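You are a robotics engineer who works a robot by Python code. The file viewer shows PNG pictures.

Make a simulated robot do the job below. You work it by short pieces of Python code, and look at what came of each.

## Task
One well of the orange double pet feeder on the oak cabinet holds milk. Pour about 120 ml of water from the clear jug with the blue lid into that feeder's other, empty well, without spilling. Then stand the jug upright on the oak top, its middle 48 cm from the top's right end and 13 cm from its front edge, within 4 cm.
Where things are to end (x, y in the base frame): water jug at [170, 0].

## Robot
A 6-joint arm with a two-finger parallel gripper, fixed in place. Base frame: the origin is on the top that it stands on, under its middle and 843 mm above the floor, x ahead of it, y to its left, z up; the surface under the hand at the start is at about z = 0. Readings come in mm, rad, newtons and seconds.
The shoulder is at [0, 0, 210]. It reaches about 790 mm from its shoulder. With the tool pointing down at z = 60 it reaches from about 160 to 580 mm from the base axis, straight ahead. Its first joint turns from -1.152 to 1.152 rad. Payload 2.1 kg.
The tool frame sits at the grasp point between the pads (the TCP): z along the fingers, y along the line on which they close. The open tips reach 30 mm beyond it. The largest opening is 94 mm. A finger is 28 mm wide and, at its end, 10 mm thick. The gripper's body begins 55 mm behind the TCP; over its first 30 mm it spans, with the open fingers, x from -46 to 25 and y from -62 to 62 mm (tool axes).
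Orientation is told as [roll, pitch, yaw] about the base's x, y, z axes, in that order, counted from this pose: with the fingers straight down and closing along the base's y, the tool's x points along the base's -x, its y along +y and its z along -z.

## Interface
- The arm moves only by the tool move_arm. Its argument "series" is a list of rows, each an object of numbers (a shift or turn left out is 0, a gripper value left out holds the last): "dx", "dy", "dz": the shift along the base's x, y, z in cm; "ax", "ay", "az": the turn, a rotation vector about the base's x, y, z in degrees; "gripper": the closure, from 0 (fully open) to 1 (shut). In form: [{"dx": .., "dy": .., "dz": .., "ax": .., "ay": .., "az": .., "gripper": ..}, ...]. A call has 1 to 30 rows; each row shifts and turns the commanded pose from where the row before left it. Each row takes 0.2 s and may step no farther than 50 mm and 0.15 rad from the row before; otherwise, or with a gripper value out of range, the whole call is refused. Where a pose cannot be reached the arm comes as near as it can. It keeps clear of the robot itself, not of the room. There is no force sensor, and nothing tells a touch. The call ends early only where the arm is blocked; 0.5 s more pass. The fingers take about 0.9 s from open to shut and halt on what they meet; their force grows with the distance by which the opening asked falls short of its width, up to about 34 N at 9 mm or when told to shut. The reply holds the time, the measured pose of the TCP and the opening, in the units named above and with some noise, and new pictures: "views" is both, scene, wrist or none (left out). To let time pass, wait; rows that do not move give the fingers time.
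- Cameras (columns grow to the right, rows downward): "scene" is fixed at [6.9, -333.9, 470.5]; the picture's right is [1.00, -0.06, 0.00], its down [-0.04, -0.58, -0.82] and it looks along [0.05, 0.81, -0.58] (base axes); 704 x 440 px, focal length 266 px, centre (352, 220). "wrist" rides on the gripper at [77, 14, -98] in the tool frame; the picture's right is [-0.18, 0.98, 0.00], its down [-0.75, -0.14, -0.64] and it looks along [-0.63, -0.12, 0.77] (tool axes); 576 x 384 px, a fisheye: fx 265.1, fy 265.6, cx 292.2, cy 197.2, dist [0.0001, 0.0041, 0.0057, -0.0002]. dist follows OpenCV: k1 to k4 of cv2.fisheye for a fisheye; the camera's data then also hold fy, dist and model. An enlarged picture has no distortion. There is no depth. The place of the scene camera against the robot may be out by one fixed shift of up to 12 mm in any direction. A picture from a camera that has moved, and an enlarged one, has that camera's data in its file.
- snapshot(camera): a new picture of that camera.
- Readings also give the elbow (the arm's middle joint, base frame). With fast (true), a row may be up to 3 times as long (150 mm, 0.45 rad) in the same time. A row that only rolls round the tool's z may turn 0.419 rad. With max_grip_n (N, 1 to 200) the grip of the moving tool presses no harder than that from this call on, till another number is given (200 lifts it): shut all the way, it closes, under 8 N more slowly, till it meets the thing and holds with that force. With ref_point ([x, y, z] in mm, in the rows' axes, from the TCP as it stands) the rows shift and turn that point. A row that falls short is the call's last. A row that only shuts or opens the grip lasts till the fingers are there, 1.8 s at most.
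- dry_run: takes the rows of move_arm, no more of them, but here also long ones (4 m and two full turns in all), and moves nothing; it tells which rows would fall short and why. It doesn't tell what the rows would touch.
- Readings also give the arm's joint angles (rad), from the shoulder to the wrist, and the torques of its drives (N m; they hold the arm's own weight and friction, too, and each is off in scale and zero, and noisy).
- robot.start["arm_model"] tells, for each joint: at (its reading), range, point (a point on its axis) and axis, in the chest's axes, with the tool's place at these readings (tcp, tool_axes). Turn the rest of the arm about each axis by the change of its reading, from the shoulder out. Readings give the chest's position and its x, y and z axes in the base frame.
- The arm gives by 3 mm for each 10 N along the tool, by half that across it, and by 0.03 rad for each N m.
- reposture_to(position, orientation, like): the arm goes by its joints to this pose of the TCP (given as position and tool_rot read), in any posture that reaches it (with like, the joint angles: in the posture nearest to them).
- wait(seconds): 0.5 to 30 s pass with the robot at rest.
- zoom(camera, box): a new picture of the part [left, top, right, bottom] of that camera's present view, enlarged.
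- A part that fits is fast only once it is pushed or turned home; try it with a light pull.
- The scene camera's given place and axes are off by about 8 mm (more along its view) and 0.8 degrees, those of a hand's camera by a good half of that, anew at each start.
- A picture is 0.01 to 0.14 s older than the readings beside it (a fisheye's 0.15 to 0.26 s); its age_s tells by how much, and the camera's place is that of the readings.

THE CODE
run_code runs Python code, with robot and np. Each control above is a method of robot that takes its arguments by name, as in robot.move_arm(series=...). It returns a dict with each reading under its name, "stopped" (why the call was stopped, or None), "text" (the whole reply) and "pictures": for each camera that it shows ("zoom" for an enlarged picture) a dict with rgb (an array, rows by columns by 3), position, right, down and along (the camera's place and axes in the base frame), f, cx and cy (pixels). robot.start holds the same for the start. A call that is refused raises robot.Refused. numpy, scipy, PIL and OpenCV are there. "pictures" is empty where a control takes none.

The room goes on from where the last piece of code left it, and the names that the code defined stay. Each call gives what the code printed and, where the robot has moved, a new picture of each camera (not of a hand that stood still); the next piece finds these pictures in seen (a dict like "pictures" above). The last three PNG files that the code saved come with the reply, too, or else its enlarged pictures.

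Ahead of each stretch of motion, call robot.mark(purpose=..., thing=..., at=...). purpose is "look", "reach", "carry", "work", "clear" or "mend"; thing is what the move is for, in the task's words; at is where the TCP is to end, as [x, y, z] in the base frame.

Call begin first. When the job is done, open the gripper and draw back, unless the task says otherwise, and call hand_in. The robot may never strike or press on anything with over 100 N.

Request:
begin()

```text
The code runs in /workdir/runs/start0.
clock: 0.0
position: [204.1, 183.1, 284.9]
tool_rot: [-0.001, -0.001, 0.0]
width: 94.0
joint angles: [-0.73, -0.297, 0.0, 1.445, 0.0, 1.569, 0.73]
joint torques: [-0.13, -4.56, -0.04, -6.83, 0.08, 0.05, -0.11]
elbow: [-55.5, -49.2, 448.1]
chest position: [-0.5, -1.4, 210.7]
chest axes: [[1.0, 0.0, 0.0], [0.0, 1.0, 0.0], [0.0, 0.0, 1.0]]
at 0 s; pictures: scene, wrist
```

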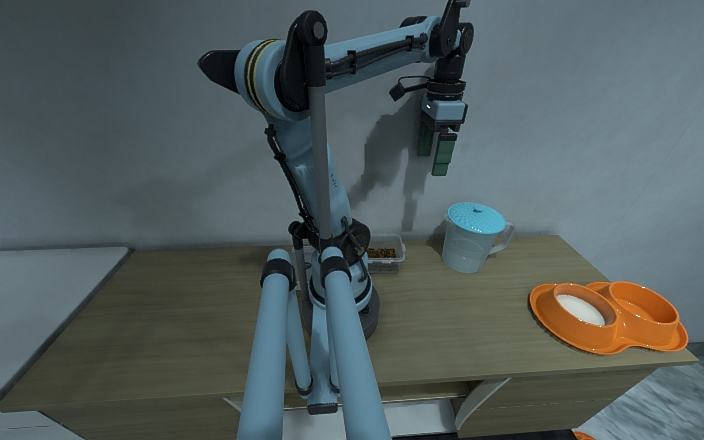

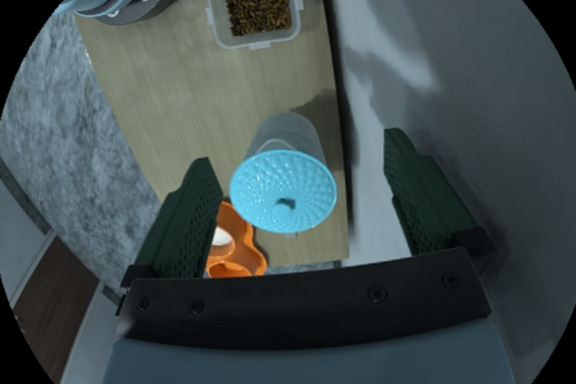

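```python
print(robot.start.keys())
for k,v in robot.start.items():
    if k not in ('pictures',): print(k, v)
for c,p in robot.start['pictures'].items():
    print(c, {k:v for k,v in p.items() if k!='rgb'})
from PIL import Image
z1=robot.zoom(camera='scene', box=[420,180,540,290])
z2=robot.zoom(camera='scene', box=[510,260,704,380])
z3=robot.zoom(camera='wrist', box=[200,90,370,270])
for z in (z1,z2,z3):
    print({k:(v if k!='rgb' else v.shape) for k,v in z['pictures']['zoom'].items()})
```

```text
dict_keys(['stopped', 'text', 'clock', 'position', 'tool_rot', 'width', 'joint angles', 'joint torques', 'elbow', 'chest position', 'chest axes', 'pictures', 'arm_model'])
stopped None
text clock: 0.0
position: [204.1, 183.1, 284.9]
tool_rot: [-0.001, -0.001, 0.0]
width: 94.0
joint angles: [-0.73, -0.297, 0.0, 1.445, 0.0, 1.569, 0.73]
joint torques: [-0.13, -4.56, -0.04, -6.83, 0.08, 0.05, -0.11]
elbow: [-55.5, -49.2, 448.1]
chest position: [-0.5, -1.4, 210.7]
chest axes: [[1.0, 0.0, 0.0], [0.0, 1.0, 0.0], [0.0, 0.0, 1.0]]
clock 0.0
position [204.1, 183.1, 284.9]
tool_rot [-0.001, -0.001, 0.0]
width 94.0
joint angles [-0.73, -0.297, 0.0, 1.445, 0.0, 1.569, 0.73]
joint torques [-0.13, -4.56, -0.04, -6.83, 0.08, 0.05, -0.11]
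elbow [-55.5, -49.2, 448.1]
chest position [-0.5, -1.4, 210.7]
chest axes [[1.0, 0.0, 0.0], [0.0, 1.0, 0.0], [0.0, 0.0, 1.0]]
arm_model {'at': [-0.72867, -0.29723, 0.0, 1.44478, -0.00052, 1.56957, 0.72937], 'range': [[-1.11701, 1.11701], [-0.90757, 1.46608], [0.0, 0.0], [0.48869, 2.9147], [-2.86234, 2.86234], [-2.00713, 2.00713], [-3.00197, 3.00197]], 'point': [[0.0, 0.0, -110.0], [0.0, 0.0, 0.0], [-16.4, -14.6, 71.7], [-54.6, -48.7, 239.1], [130.4, 116.4, 270.5], [205.0, 183.0, 270.5], [205.1, 183.0, 209.5]], 'axis': [[0.0, 0.0, -1.0], [0.0, 0.0, 0.0], [0.0, 0.0, 0.0], [0.0, 0.0, 0.0], [0.746, 0.6659, 0.0], [-0.6659, 0.746, -0.0005], [0.0012, 0.0004, -1.0]], 'slides': [False, False, False, False, False, False, False], 'tcp': [205.3, 183.1, 74.5], 'tool_axes': [[-1.0, 0.0006, -0.0012], [0.0006, 1.0, 0.0004], [0.0012, 0.0004, -1.0]]}
scene {'position': array([   6.9, -333.9,  470.5]), 'right': array([ 0.9979, -0.0645,  0.    ]), 'down': array([-0.0372, -0.576 , -0.8166]), 'along': array([ 0.0526,  0.8149, -0.5772]), 'f': 266.0, 'cx': 352.0, 'cy': 220.0, 'age_s': 0.086}
wrist {'position': array([128.5, 196.9, 381.9]), 'right': array([0.1849, 0.9827, 0.0011]), 'down': array([ 0.753 , -0.1424,  0.6424]), 'along': array([ 0.6315, -0.118 , -0.7664]), 'f': 265.1, 'cx': 292.2, 'cy': 197.2, 'fy': 265.6, 'dist': array([ 0.0001,  0.0041,  0.0057, -0.0002]), 'model': 'fisheye', 'age_s': 0.201}
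{'position': array([   6.9, -333.9,  470.5]), 'right': array([ 0.9979, -0.0645,  0.    ]), 'down': array([-0.0372, -0.576 , -0.8166]), 'along': array([ 0.0526,  0.8149, -0.5772]), 'f': 1063.8, 'cx': -160.0, 'cy': 160.0, 'age_s': 0.086, 'rgb': (440, 704, 3)}
{'position': array([   6.9, -333.9,  470.5]), 'right': array([ 0.9979, -0.0645,  0.    ]), 'down': array([-0.0372, -0.576 , -0.8166]), 'along': array([ 0.0526,  0.8149, -0.5772]), 'f': 965.1, 'cx': -573.4, 'cy': -142.9, 'age_s': 0.086, 'rgb': (440, 704, 3)}
{'position': array([128.5, 196.9, 381.9]), 'right': array([0.1849, 0.9827, 0.0011]), 'down': array([ 0.753 , -0.1424,  0.6424]), 'along': array([ 0.6315, -0.118 , -0.7664]), 'f': 779.0, 'cx': 312.9, 'cy': 347.4, 'age_s': 0.201, 'rgb': (576, 576, 3)}
at 0 s; pictures: 002_zoom.png, 003_zoom.png, 004_zoom.png
```

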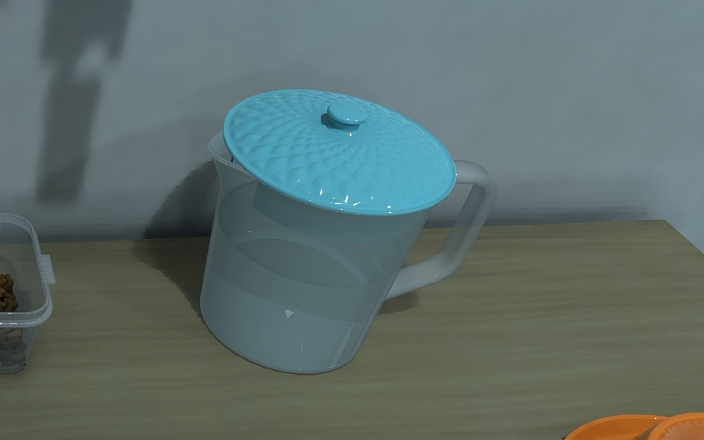

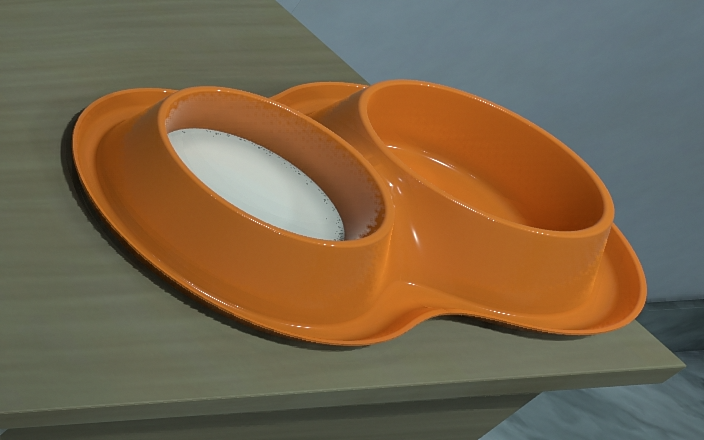

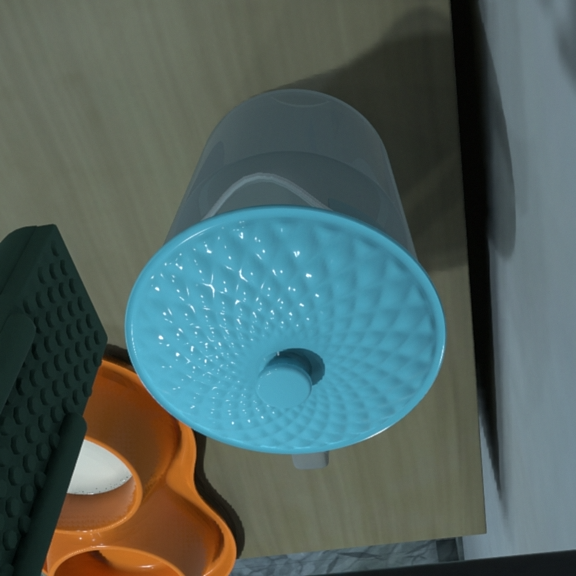

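```python
import cv2, os
def ray(p,u,v):
    if p.get('model')=='fisheye':
        K=np.array([[p['f'],0,p['cx']],[0,p['fy'],p['cy']],[0,0,1.]])
        q=cv2.fisheye.undistortPoints(np.array([[[u,v]]],float),K,np.array(p['dist'],float)).ravel()
        x,y=q
    else:
        x=(u-p['cx'])/p['f']; y=(v-p['cy'])/p['f']
    d=np.array(p['along'])+x*np.array(p['right'])+y*np.array(p['down'])
    return np.array(p['position'],float), d/np.linalg.norm(d)
def onz(p,u,v,z=0):
    o,d=ray(p,u,v); return o+d*(z-o[2])/d[2]
def proj(p,P):
    P=np.atleast_2d(np.array(P,float))-np.array(p['position'])
    c=np.stack([P@p['right'],P@p['down'],P@p['along']],1)
    if p.get('model')=='fisheye':
        r=np.hypot(c[:,0],c[:,1]); th=np.arctan2(r,c[:,2]); k=p['dist']
        td=th*(1+k[0]*th**2+k[1]*th**4+k[2]*th**6+k[3]*th**8)
        return np.stack([p['cx']+p['f']*td*c[:,0]/r,p['cy']+p['fy']*td*c[:,1]/r],1)
    return np.stack([p['cx']+p['f']*c[:,0]/c[:,2],p['cy']+p['f']*c[:,1]/c[:,2]],1)
def tri(*obs):
    A=np.zeros((3,3));b=np.zeros(3);R=[]
    for p,u,v in obs:
        o,d=ray(p,u,v);M=np.eye(3)-np.outer(d,d);A+=M;b+=M@o;R.append((o,M))
    X=np.linalg.solve(A,b)
    return X,[round(float(np.linalg.norm(M@(X-o))),1) for o,M in R]
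Z1=z1['pictures']['zoom'];Z2=z2['pictures']['zoom'];Z3=z3['pictures']['zoom']
S0=robot.start['pictures']['scene'];W0=robot.start['pictures']['wrist']
print('knob',tri((Z1,347,109),(Z3,284,385)))
print('spout',tri((Z1,209,148),(Z3,262,175)))
print('table corner back',tri((Z1,666,220),(Z3,486,533)), onz(Z1,666,220), onz(Z3,486,533))
print('front corner', onz(Z2,686,366), onz(Z2,0,414), onz(S0,3,404), onz(S0,133,251))
za=robot.zoom(camera='scene', box=[436,195,520,279])['pictures']['zoom']
zb=robot.zoom(camera='scene', box=[470,205,530,265])['pictures']['zoom']
zc=robot.zoom(camera='wrist', box=[170,180,290,300])['pictures']['zoom']
```

```text
knob (array([325.6204367 , 148.01768497, 154.55717796]), [5.4, 5.4])
spout (array([253.69428822, 154.71760845, 124.24874371]), [2.9, 2.9])
table corner back (array([656.39483785, 238.14983362,  -8.88328288]), [8.9, 8.9]) [629.94773445 218.93999932   0.        ] [659.2046639  238.28314052   0.        ]
front corner [ 630.24591541 -134.54831313    0.        ] [ 286.94532991 -134.55238371    0.        ] [-521.41664135 -127.46469757    0.        ] [-534.23926798  226.5254489     0.        ]
at 0 s; pictures: 005_zoom.png, 006_zoom.png, 007_zoom.png
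```

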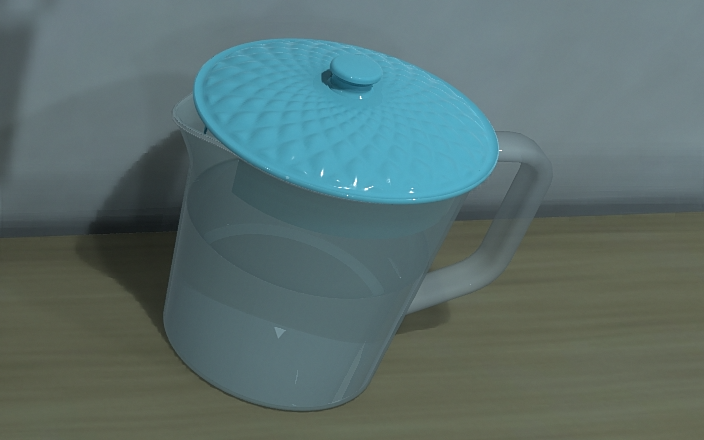

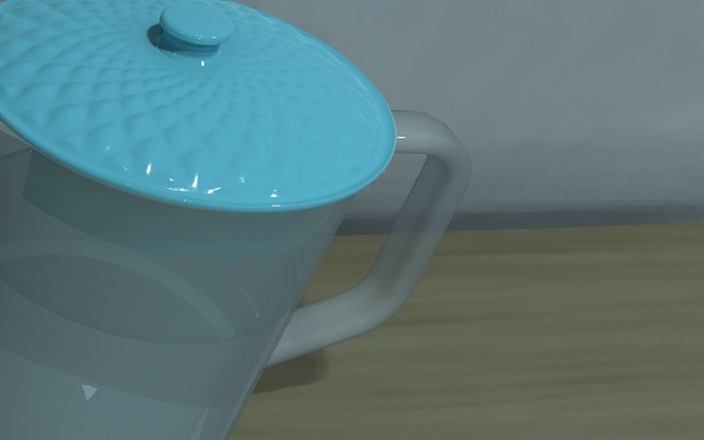

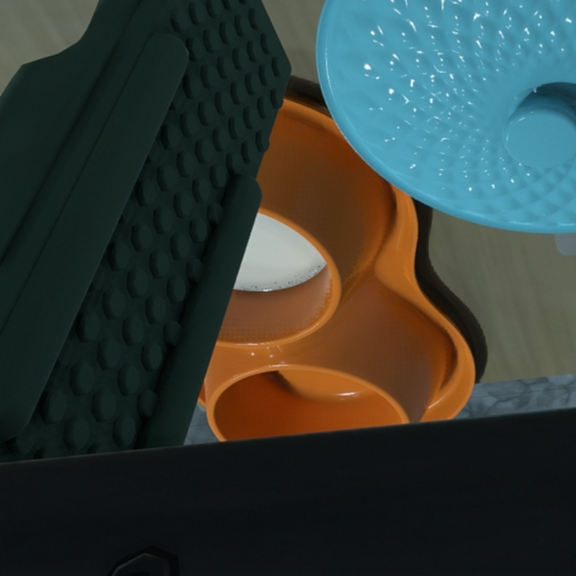

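```python
zd=robot.zoom(camera='scene', box=[385,70,505,190])['pictures']['zoom']
ze=robot.zoom(camera='wrist', box=[225,100,345,245])['pictures']['zoom']
zf=robot.zoom(camera='wrist', box=[60,0,360,290])['pictures']['zoom']
print(os.listdir('.'))
for z in (za,zb,zc,zd,ze,zf): print({k:(v if k!='rgb' else v.shape) for k,v in z.items() if k in('f','cx','cy','rgb','along','right','down')})
```

```text
['now.json', '.link', '.new', '.mark', '.shown', 'printed.txt', 'pics']
{'right': array([ 0.9979, -0.0645,  0.    ]), 'down': array([-0.0372, -0.576 , -0.8166]), 'along': array([ 0.0526,  0.8149, -0.5772]), 'f': 1393.1, 'cx': -308.0, 'cy': 131.0, 'rgb': (440, 704, 3)}
{'right': array([ 0.9979, -0.0645,  0.    ]), 'down': array([-0.0372, -0.576 , -0.8166]), 'along': array([ 0.0526,  0.8149, -0.5772]), 'f': 1950.4, 'cx': -733.3, 'cy': 110.0, 'rgb': (440, 704, 3)}
{'right': array([0.1849, 0.9827, 0.0011]), 'down': array([ 0.753 , -0.1424,  0.6424]), 'along': array([ 0.6315, -0.118 , -0.7664]), 'f': 1113.5, 'cx': 585.0, 'cy': 81.3, 'rgb': (576, 576, 3)}
{'right': array([ 0.9979, -0.0645,  0.    ]), 'down': array([-0.0372, -0.576 , -0.8166]), 'along': array([ 0.0526,  0.8149, -0.5772]), 'f': 975.2, 'cx': 11.0, 'cy': 550.0, 'rgb': (440, 704, 3)}
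{'right': array([0.1849, 0.9827, 0.0011]), 'down': array([ 0.753 , -0.1424,  0.6424]), 'along': array([ 0.6315, -0.118 , -0.7664]), 'f': 996.3, 'cx': 317.7, 'cy': 390.6, 'rgb': (576, 576, 3)}
{'right': array([0.1849, 0.9827, 0.0011]), 'down': array([ 0.753 , -0.1424,  0.6424]), 'along': array([ 0.6315, -0.118 , -0.7664]), 'f': 217.6, 'cx': 466.3, 'cy': 466.3, 'rgb': (576, 576, 3)}
at 0 s; pictures: 008_zoom.png, 009_zoom.png, 010_zoom.png
```

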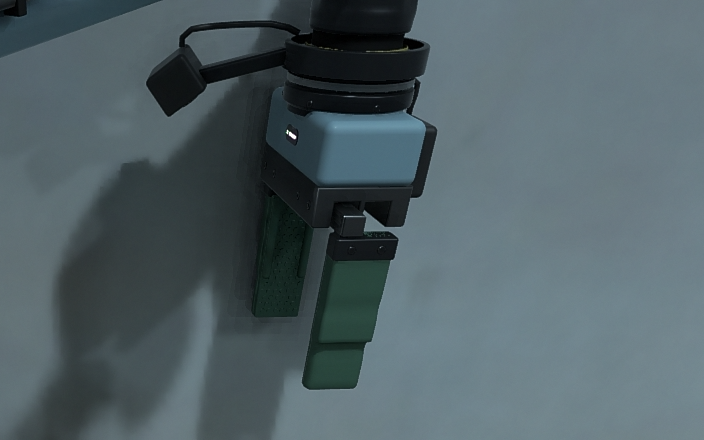

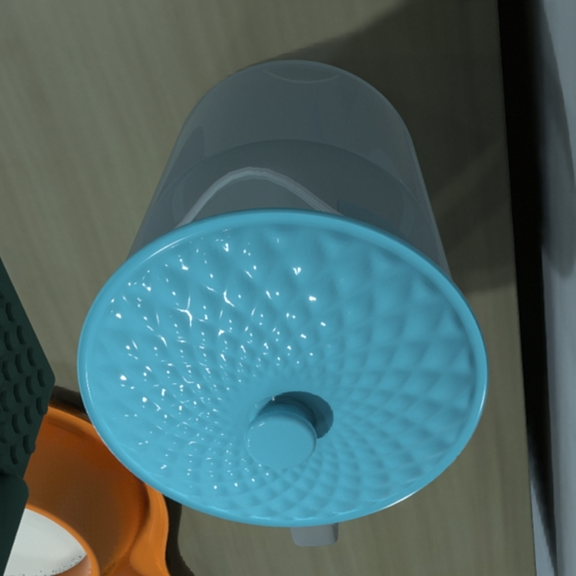

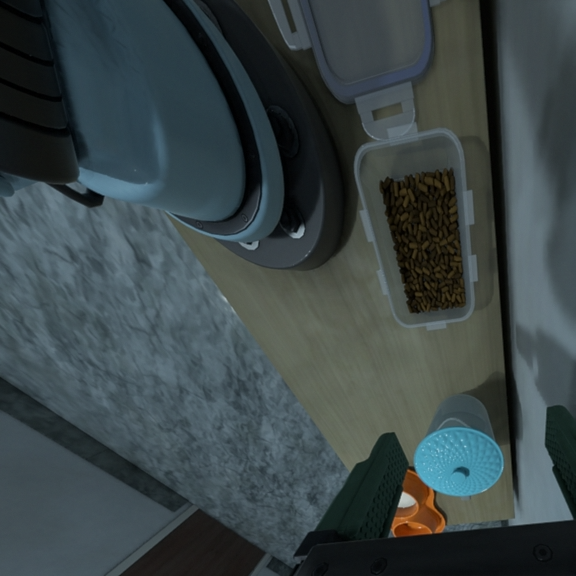

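```python
from scipy.optimize import least_squares
from scipy.spatial.transform import Rotation as Rot
def lidcontour(p,n=60):
    hsv=cv2.cvtColor(p['rgb'],cv2.COLOR_RGB2HSV)
    m=((hsv[...,0]>88)&(hsv[...,0]<104)&(hsv[...,1]>110)&(hsv[...,2]>105)).astype(np.uint8)
    m=cv2.morphologyEx(m,cv2.MORPH_OPEN,np.ones((5,5),np.uint8))
    cs,_=cv2.findContours(m,cv2.RETR_EXTERNAL,cv2.CHAIN_APPROX_NONE)
    c=max(cs,key=cv2.contourArea)[:,0,:].astype(float)
    return c[np.linspace(0,len(c)-1,n).astype(int)]+0.5
La=lidcontour(za);Le=lidcontour(ze)
def show(p,name,pts=(),curves=(),s=2,gain=None,crop=None):
    im=p['rgb'].astype(float)
    if gain: im=np.clip((im-gain[0])*255/(gain[1]-gain[0]),0,255)
    im=cv2.resize(im.astype(np.uint8),None,fx=s,fy=s,interpolation=cv2.INTER_CUBIC)
    for c in curves:
        c=np.asarray(c); cv2.polylines(im,[np.round(c*s*8).astype(np.int32)],False,(255,255,0),1,cv2.LINE_AA,3)
    for q in pts: cv2.circle(im,(int(round(q[0]*s)),int(round(q[1]*s))),2,(255,0,0),-1)
    if crop: im=im[int(crop[1]*s):int(crop[3]*s),int(crop[0]*s):int(crop[2]*s)]
    Image.fromarray(im).save(name)
show(za,'a.png',La,gain=(40,150))
show(ze,'b.png',Le,gain=(30,150))
show(Z2,'c.png')
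```

```text
at 0 s; pictures: a.png, b.png, c.png
```

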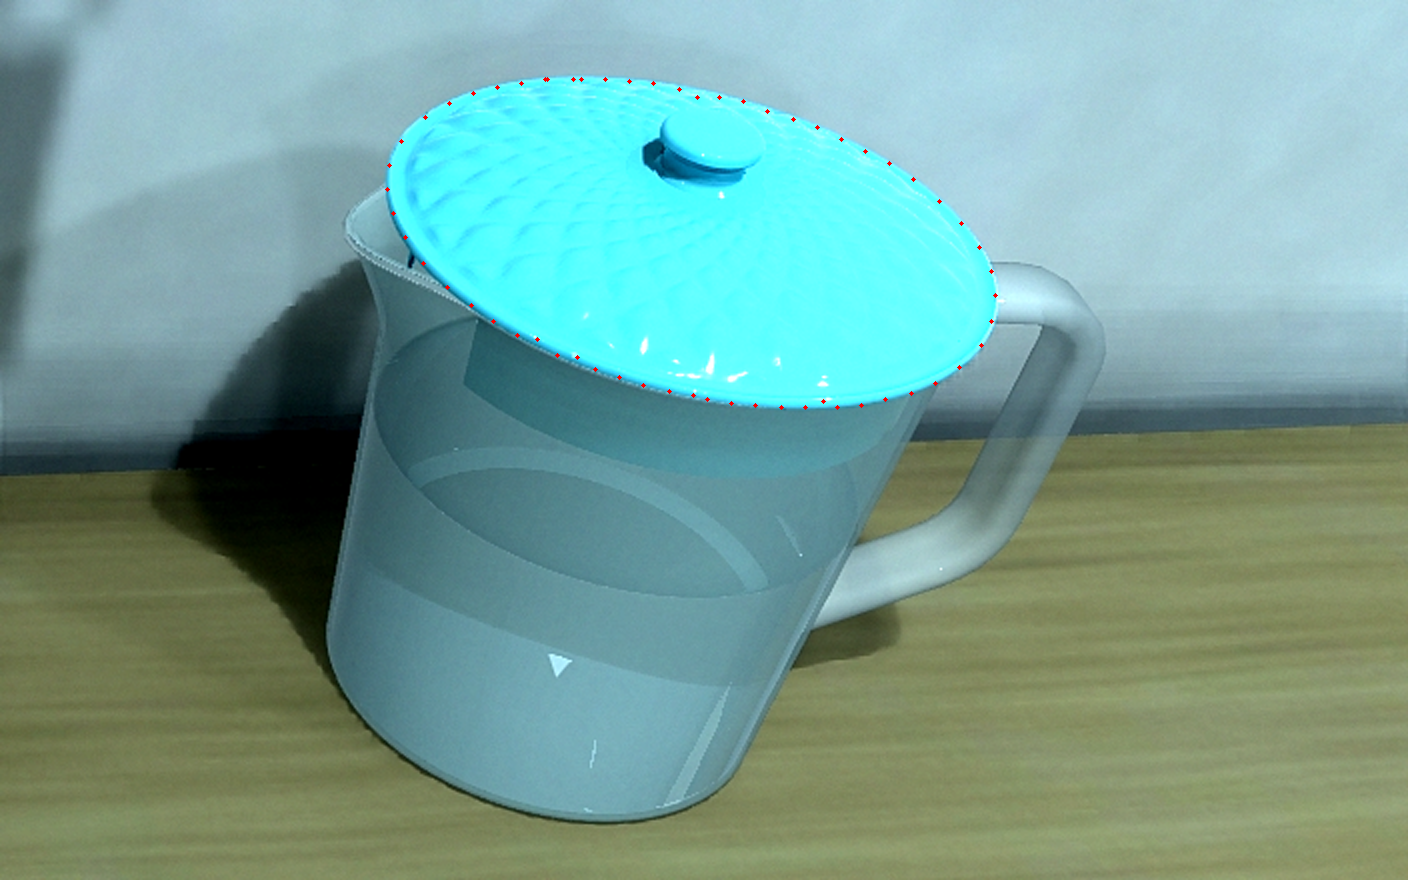

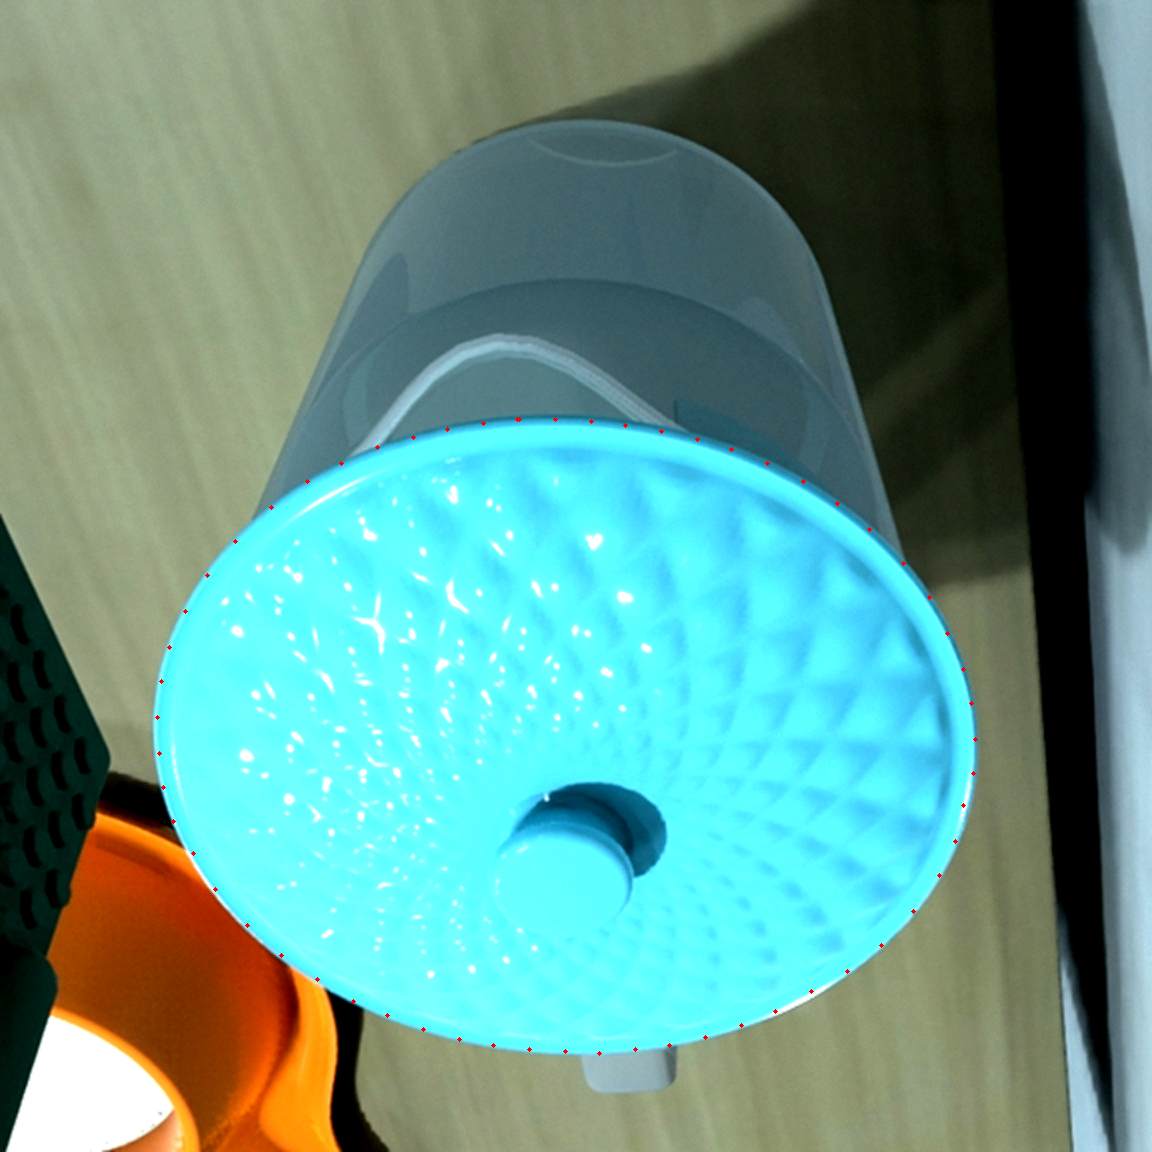

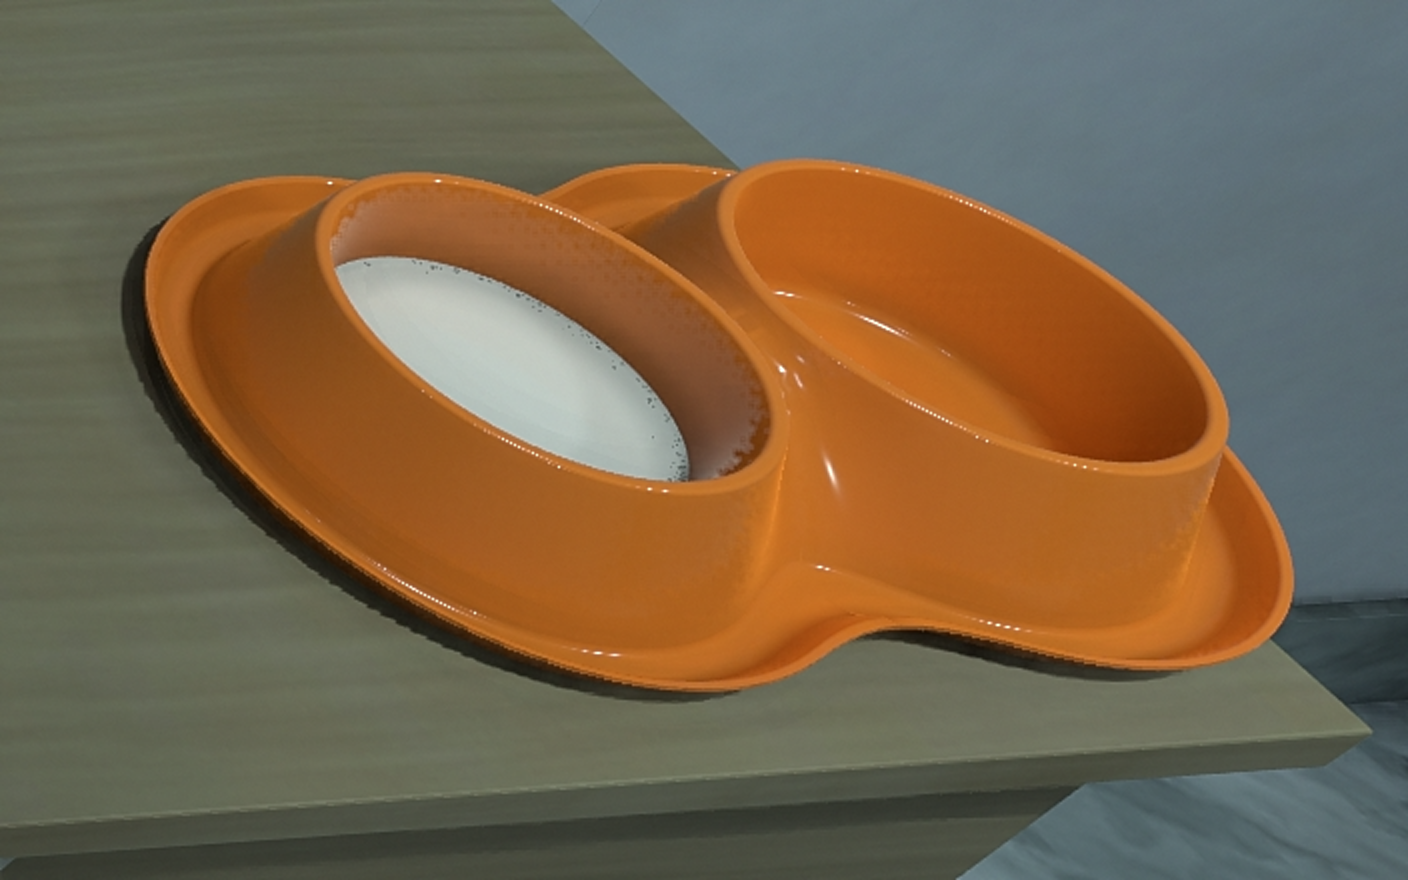

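```python
h=lambda L: np.array(L,float)/2
def corr(p,d):
    R=Rot.from_rotvec(np.radians(d[3:6])).as_matrix()
    q=dict(p); q['position']=np.array(p['position'])+d[:3]
    for k in('right','down','along'): q[k]=R@np.array(p[k])
    return q
def circ(cx,cy,z,r,n=361):
    t=np.linspace(0,2*np.pi,n); return np.stack([cx+r*np.cos(t),cy+r*np.sin(t),np.full(n,z)],1)
def rays(p,pts):
    pts=np.atleast_2d(pts)
    D=np.array([ray(p,u,v)[1] for u,v in pts]); return np.array(p['position'],float),D
def res_circ(p,pts,cx,cy,z,r):
    o,D=rays(p,pts); X=o+D*((z-o[2])/D[:,2])[:,None]
    a=np.arctan2(X[:,1]-cy,X[:,0]-cx)
    P=np.stack([cx+r*np.cos(a),cy+r*np.sin(a),np.full(len(a),z)],1)
    T=np.stack([-np.sin(a),np.cos(a),0*a],1)
    N=np.cross(T,P-o);N/=np.linalg.norm(N,axis=1)[:,None]
    return (N*D).sum(1)*np.linalg.norm(P-o,axis=1)
def res_line(p,pts,P0,T):
    o,D=rays(p,pts);N=np.cross(T,D);N/=np.linalg.norm(N,axis=1)[:,None]
    return N@(np.array(P0)-o)
def res_pt(p,uv,P):
    o,d=ray(p,*uv);v=np.array(P)-o;e=v-d*(v@d);return np.array([e@p['right'],e@p['down']])
def res_cone(p,pts,cx,cy,r0,sl):
    o,D=rays(p,pts);out=[]
    s=np.linspace(100,1000,3601)
    for d in D:
        X=o+np.outer(s,d);out.append(np.min(np.hypot(X[:,0]-cx,X[:,1]-cy)-(r0+sl*X[:,2])))
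    return np.array(out)
A=dict(bot=h([(340,680),(400,748),(500,800),(600,822),(690,806),(730,775)]),side=h([(370,400),(350,505),(331,610),(922,398),(860,540),(790,675),(745,755)]),
 wat=h([(378,400),(385,445),(440,515),(520,565),(620,592),(700,597),(790,586),(400,350),(440,328)]),back=h([(0,476),(1400,424)]))
E=dict(bot=h([(400,200),(450,155),(520,128),(590,119),(680,135),(760,185),(810,245)]),side=h([(258,512),(310,390),(365,260),(902,555),(865,420),(825,285)]),
 wat=h([(335,375),(400,322),(480,290),(570,278),(660,290),(750,325),(805,365)]),back=h([(992,0),(1030,560),(1070,1150)]))
F=dict(e=h([(735,215),(750,182),(800,166),(870,174),(980,212),(1100,280),(1180,355),(1208,415),(1190,450),(1130,463),(1040,450),(920,405),(820,340),(755,270)]),
 m=h([(332,240),(350,200),(420,181),(520,200),(620,245),(720,318),(765,390),(768,440),(735,472),(670,482),(570,462),(470,412),(390,348),(345,290)]),
 right=h([(552,0),(738,168),(1275,643),(1370,731)]),front=h([(0,828),(700,778),(1370,731)]))
C=dict(m=np.array([(262,213),(295,228),(322,255),(334,290),(325,318),(295,338),(250,345)],float),e=np.array([(213,420),(222,392),(250,376),(290,371),(340,380),(385,402),(402,420)],float))
names='jx jy zl rl r0 sl zw rw zk yb xr yf ex ey mx my zr rr'.split()
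x0=np.r_[np.zeros(12),325,148,130,62,48,0.06,80,52,152,238,650,-130,580,-40,460,-40,50,50]
def resid(x):
    ds,dw=x[:6],x[6:12];g=dict(zip(names,x[12:]));globals().update({'g_':g})
    a,b,f2,d_,s0,z1_=[corr(p,ds) for p in(za,zb,Z2,zd,S0,Z1)];e,c,f,z3_=[corr(p,dw) for p in(ze,zc,zf,Z3)]
    r=[ds[:3]/8,ds[3:]/0.6,dw[:3]/3,dw[3:]/0.35]
    J=(g['jx'],g['jy'])
    for p,L,D in((a,La,A),(e,Le,E)):
        r+=[res_circ(p,L,*J,g['zl'],g['rl'])/1.5,res_circ(p,D['bot'],*J,2,g['r0']-0.5),res_cone(p,D['side'],*J,g['r0'],g['sl']),res_circ(p,D['wat'],*J,g['zw'],g['rw']),res_line(p,D['back'],[0,g['yb'],0],[1,0,0])]
    r+=[res_pt(a,(356.5,67.5),[*J,g['zk']])/.7,res_pt(e,(281.5,440),[*J,g['zk']])/.7]
    r+=[res_circ(f2,F['e'],g['ex'],g['ey'],g['zr'],g['rr']),res_circ(f2,F['m'],g['mx'],g['my'],g['zr'],g['rr']),res_circ(c,C['e'],g['ex'],g['ey'],g['zr'],g['rr'])/1.5,res_circ(c,C['m'],g['mx'],g['my'],g['zr'],g['rr'])/1.5]
    r+=[res_line(f2,F['right'],[g['xr'],0,0],[0,1,0]),res_line(f2,F['front'],[0,g['yf'],0],[1,0,0]),res_line(z3_,[(240,557),(486,533)],[g['xr'],0,0],[0,1,0]),res_pt(z1_,(666,220),[g['xr'],g['yb'],0])]
    r+=[res_line(f,[(170,222),(260,345),(345,465)],[0,g['yf'],0],[1,0,0])/3,res_line(f,[(480,0),(495,230),(513,515)],[0,g['yb'],0],[1,0,0])/3]
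    r+=[res_line(s0,[(3,404),(200,394)],[0,g['yf'],0],[1,0,0])/4,res_line(s0,[(133,251),(260,246.5)],[0,g['yb'],0],[1,0,0])/4]
    r+=[res_pt(d_,(330,389),[204.7,127,255])/1.5,res_pt(d_,(275,317),[204.7,230,255])/1.5]
    r+=[np.array([g['xr']-650,g['yf']+130])/4]
    return np.concatenate(r)
sol=least_squares(resid,x0,loss='soft_l1',diff_step=None,x_scale='jac')
x=sol.x;rr_=resid(x);print(np.round(x[:12],2));print({k:round(v,2) for k,v in zip(names,x[12:])});print(np.round(rr_,1))
cov=np.linalg.inv(sol.jac.T@sol.jac);print(dict(zip(names,np.round(np.sqrt(np.diag(cov))[12:],2))))
```

```text
[-3.96 -4.02 16.44 -0.11 -0.19  0.08  1.52  1.06 -8.97 -0.56 -0.17  0.21]
{'jx': np.float64(322.86), 'jy': np.float64(149.82), 'zl': np.float64(137.31), 'rl': np.float64(62.87), 'r0': np.float64(49.86), 'sl': np.float64(0.06), 'zw': np.float64(75.3), 'rw': np.float64(53.01), 'zk': np.float64(161.51), 'yb': np.float64(236.26), 'xr': np.float64(650.8), 'yf': np.float64(-131.1), 'ex': np.float64(602.78), 'ey': np.float64(-36.76), 'mx': np.float64(484.31), 'my': np.float64(-34.42), 'zr': np.float64(49.85), 'rr': np.float64(48.69)}
[-0.5 -0.5  2.1 -0.2 -0.3  0.1  0.5  0.4 -3.  -1.6 -0.5  0.6 -0.3 -0.1
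 -0.2 -0.2 -0.1 -0.1  0.  -0.  -0.   0.1  0.1 -0.1 -0.1 -0.1 -0.2 -0.2
  0.5 -0.3  0.5 -0.2 -0.2 -0.3 -0.2 -0.1 -0.3 -0.3 -0.3 -0.3 -0.2  0.5
 -0.4 -0.5 -0.2 -0.4 -0.2  0.   0.1  0.4  0.2  0.   0.   0.  -0.  -0.2
 -0.2  0.   0.  -0.1  0.1  0.2 -0.2  0.1  0.8  0.1 -0.2 -0.1 -0.2 -0.1
 -0.1 -0.3  0.2  0.8  1.   0.   0.1  0.3 -0.3 -0.1 -0.1 -1.   0.7  0.5
 -0.3  0.6  0.2 -0.4 -0.9  0.   0.7 -0.1 -0.4  0.  -0.2  0.3  0.   0.1
  0.  -0.  -0.2 -0.1 -0.2 -0.1  0.   0.   0.  -0.   0.   0.   0.1 -0.2
 -0.3  0.1 -0.  -0.  -0.   0.  -0.2 -0.1 -0.2 -0.2 -0.1 -0.1 -0.1 -0.3
 -0.2 -0.2 -0.2 -0.1  0.   0.3  0.1 -0.   0.1  0.   0.2  0.6  0.2  0.2
  0.3  0.3  0.4  0.2  0.2  0.2  0.1  0.1  0.1  0.1  0.2  0.3  0.3  0.2
  0.1  0.  -0.1 -0.5 -0.  -0.2 -0.4 -0.3 -0.8  0.2 -0.3 -0.8  0.2  0.4
  0.  -0.4 -0.2  0.2  0.2  0.4  0.  -0.3 -0.2 -0.2 -0.1  0.1  0.5 -0.2
  0.6  0.5 -0.3 -0.8 -0.3  0.4  0.4  0.5  0.1 -0.   0.2  0.  -0.5 -0.2
  0.5  0.2 -0.3 -0.1  0.5  0.5 -0.4  0.2 -0.1 -0.1 -0.2 -0.5  0.   0.3
  0.2 -0.2 -0.1  0.1  0.5  1.1  0.8 -0.1 -0.4 -0.7 -0.2  0.1 -0.4 -0.4
 -0.1  0.1 -0.2  0.9  0.4  0.7  0.1 -0.4 -1.   0.   0.2 -0.6  0.5 -0.3
 -0.3 -0.2 -0.1  1.2 -1.   0.1 -0.1  0.1  0.   0.2  0.2 -0.4  0.2 -0.3]
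{'jx': np.float64(1.37), 'jy': np.float64(2.13), 'zl': np.float64(0.83), 'rl': np.float64(0.4), 'r0': np.float64(0.52), 'sl': np.float64(0.01), 'zw': np.float64(0.97), 'rw': np.float64(0.52), 'zk': np.float64(1.17), 'yb': np.float64(2.16), 'xr': np.float64(2.52), 'yf': np.float64(2.92), 'ex': np.float64(2.48), 'ey': np.float64(2.74), 'mx': np.float64(1.94), 'my': np.float64(2.69), 'zr': np.float64(1.16), 'rr': np.float64(0.35)}
at 0 s; pictures: none, as the robot has not moved
```

```python
ds,dw=x[:6].copy(),x[6:12].copy();G=dict(zip(names,x[12:]))
a=corr(za,ds);e=corr(ze,dw);b=corr(zb,ds)
sp,er=tri((a,173,114),(e,252,169));print('spout',sp,er,np.degrees(np.arctan2(sp[1]-G['jy'],sp[0]-G['jx'])),np.hypot(sp[1]-G['jy'],sp[0]-G['jx']))
for z in (115,120,125,130):
    l=onz(e,292,540,z);r=onz(e,338.5,538,z);m=onz(e,315,546,z);print(z,l.round(1),r.round(1),m.round(1),np.degrees(np.arctan2(m[1]-G['jy'],m[0]-G['jx'])))
zg=robot.zoom(camera='scene', box=[478,212,522,262])['pictures']['zoom']
show(zg,'a.png',gain=(50,140))
show(zb,'b.png',gain=(50,140))
```

```text
spout [249.24596424 156.49043951 135.81652514] [0.2, 0.2] 174.82367681858273 73.91622333889887
115 [417.3 132.7 115. ] [419.3 150.7 115. ] [422.3 140.9 115. ] -5.152361387361025
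120 [411.8 134.  120. ] [413.7 151.6 120. ] [416.7 142.  120. ] -4.791040257651508
125 [406.2 135.2 125. ] [408.1 152.5 125. ] [411.  143.1 125. ] -4.382806307154822
130 [400.6 136.5 130. ] [402.5 153.4 130. ] [405.3 144.2 130. ] -3.9179395827033026
at 0 s; pictures: a.png, b.png
```

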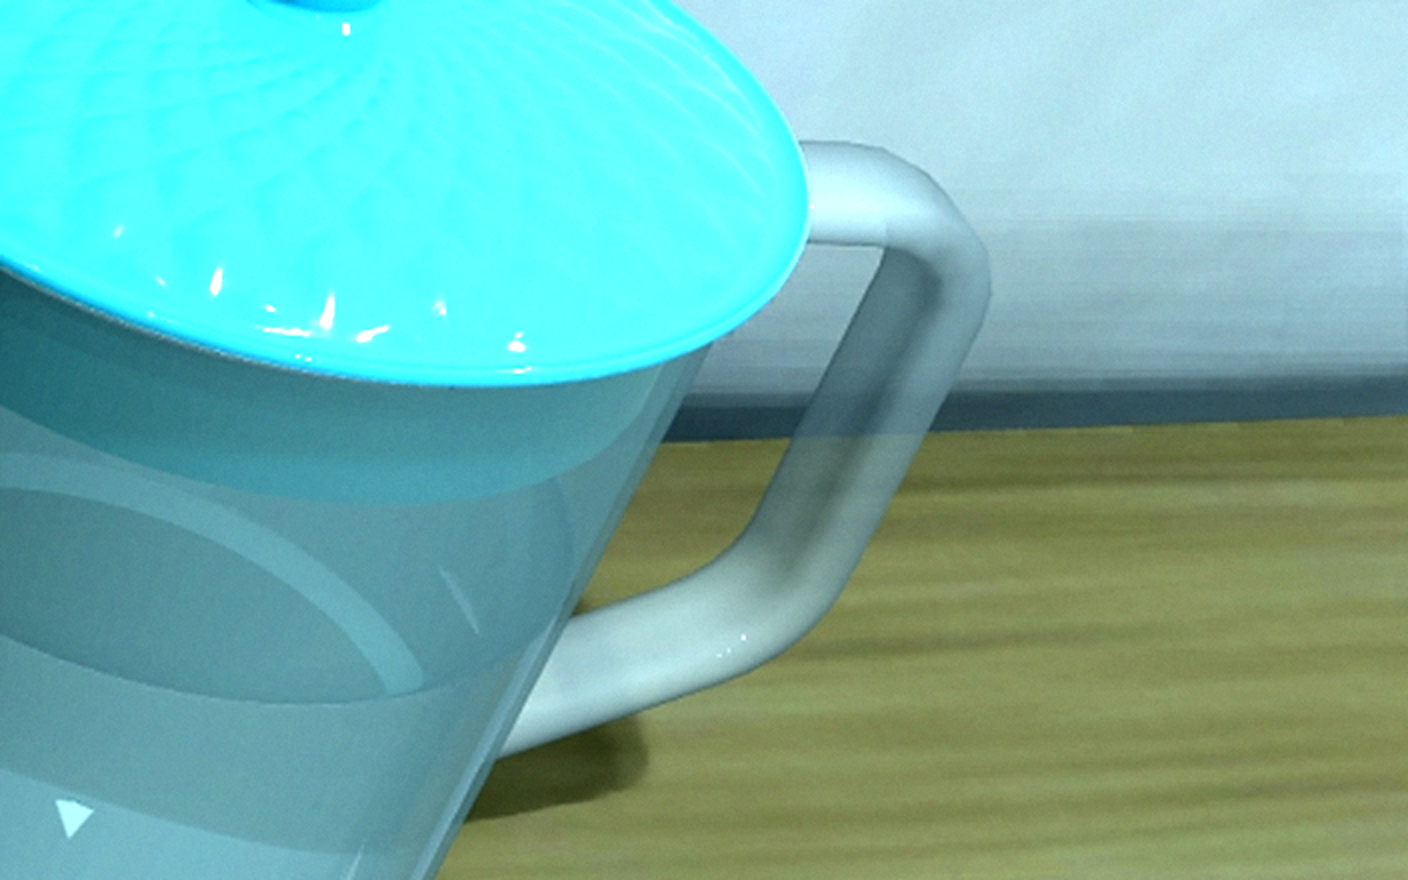

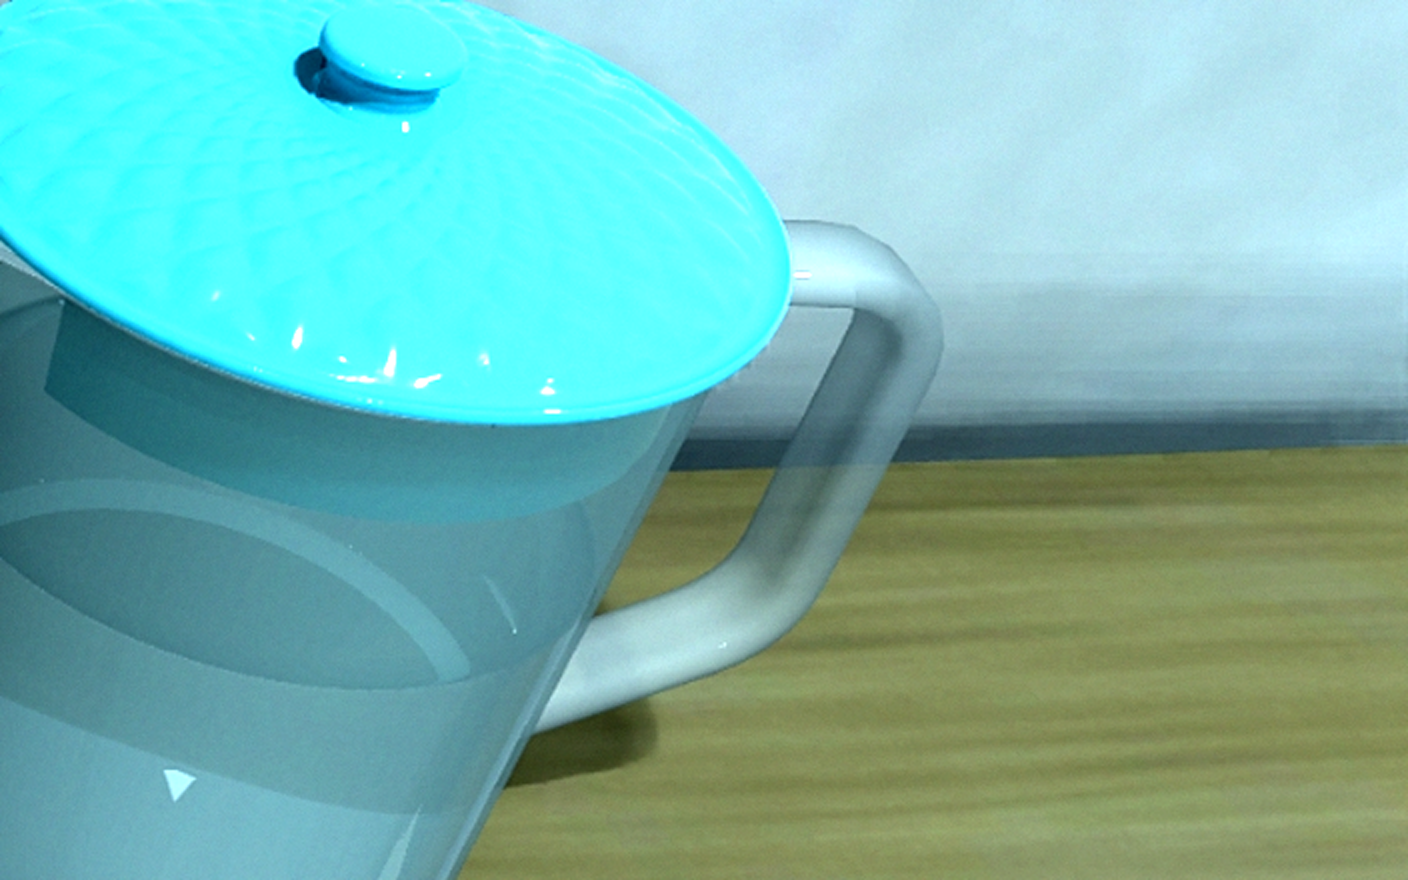

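```python
g_=corr(zg,ds);hy=np.radians(-5.0)
U=np.array([np.cos(hy),np.sin(hy),0]);V=np.array([-np.sin(hy),np.cos(hy),0]);J0=np.array([G['jx'],G['jy'],0])
def onplane(p,u,v,off):
    o,d=ray(p,u,v);t=((J0+off*V-o)@V)/(d@V);X=o+t*d-J0;return round(X@U,1),round(X[2],1)
for nm,off,L in (('outer near',-7.5,[(950,225),(988,275),(985,320),(920,440),(835,600),(800,640),(745,672),(500,755)]),
  ('top far',7.5,[(800,141),(860,143),(905,162)]),('inner near top',-7.5,[(810,243),(885,246),(935,270),(940,305),(870,440),(790,590)]),('inner far',7.5,[(880,260),(795,435),(750,525),(700,570),(575,615)])):
    print(nm,[onplane(g_,u/2,v/2,off) for u,v in L])
```

```text
outer near [(np.float64(89.1), np.float64(121.8)), (np.float64(96.9), np.float64(113.7)), (np.float64(99.2), np.float64(106.3)), (np.float64(97.8), np.float64(85.6)), (np.float64(96.0), np.float64(56.8)), (np.float64(93.7), np.float64(49.3)), (np.float64(88.0), np.float64(43.2)), (np.float64(58.6), np.float64(26.5))]
top far [(np.float64(75.2), np.float64(124.5)), (np.float64(83.2), np.float64(124.3)), (np.float64(90.3), np.float64(121.3))]
inner near top [(np.float64(71.9), np.float64(118.5)), (np.float64(81.8), np.float64(118.2)), (np.float64(89.7), np.float64(114.4)), (np.float64(92.4), np.float64(108.6)), (np.float64(91.1), np.float64(85.4)), (np.float64(89.2), np.float64(58.5))]
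inner far [(np.float64(92.6), np.float64(104.9)), (np.float64(91.3), np.float64(74.2)), (np.float64(90.5), np.float64(57.7)), (np.float64(86.1), np.float64(49.2)), (np.float64(71.1), np.float64(40.3))]
at 0 s; pictures: none, as the robot has not moved
```

```python
zh=robot.zoom(camera='scene', box=[412,95,477,180])['pictures']['zoom']
zi=robot.zoom(camera='scene', box=[290,200,430,350])['pictures']['zoom']
zj=robot.zoom(camera='scene', box=[180,0,500,200])['pictures']['zoom']
show(zh,'a.png',gain=(0,130))
show(zi,'b.png',gain=(0,160))
show(zj,'c.png',gain=(0,180))
```

```text
at 0 s; pictures: a.png, b.png, c.png
```

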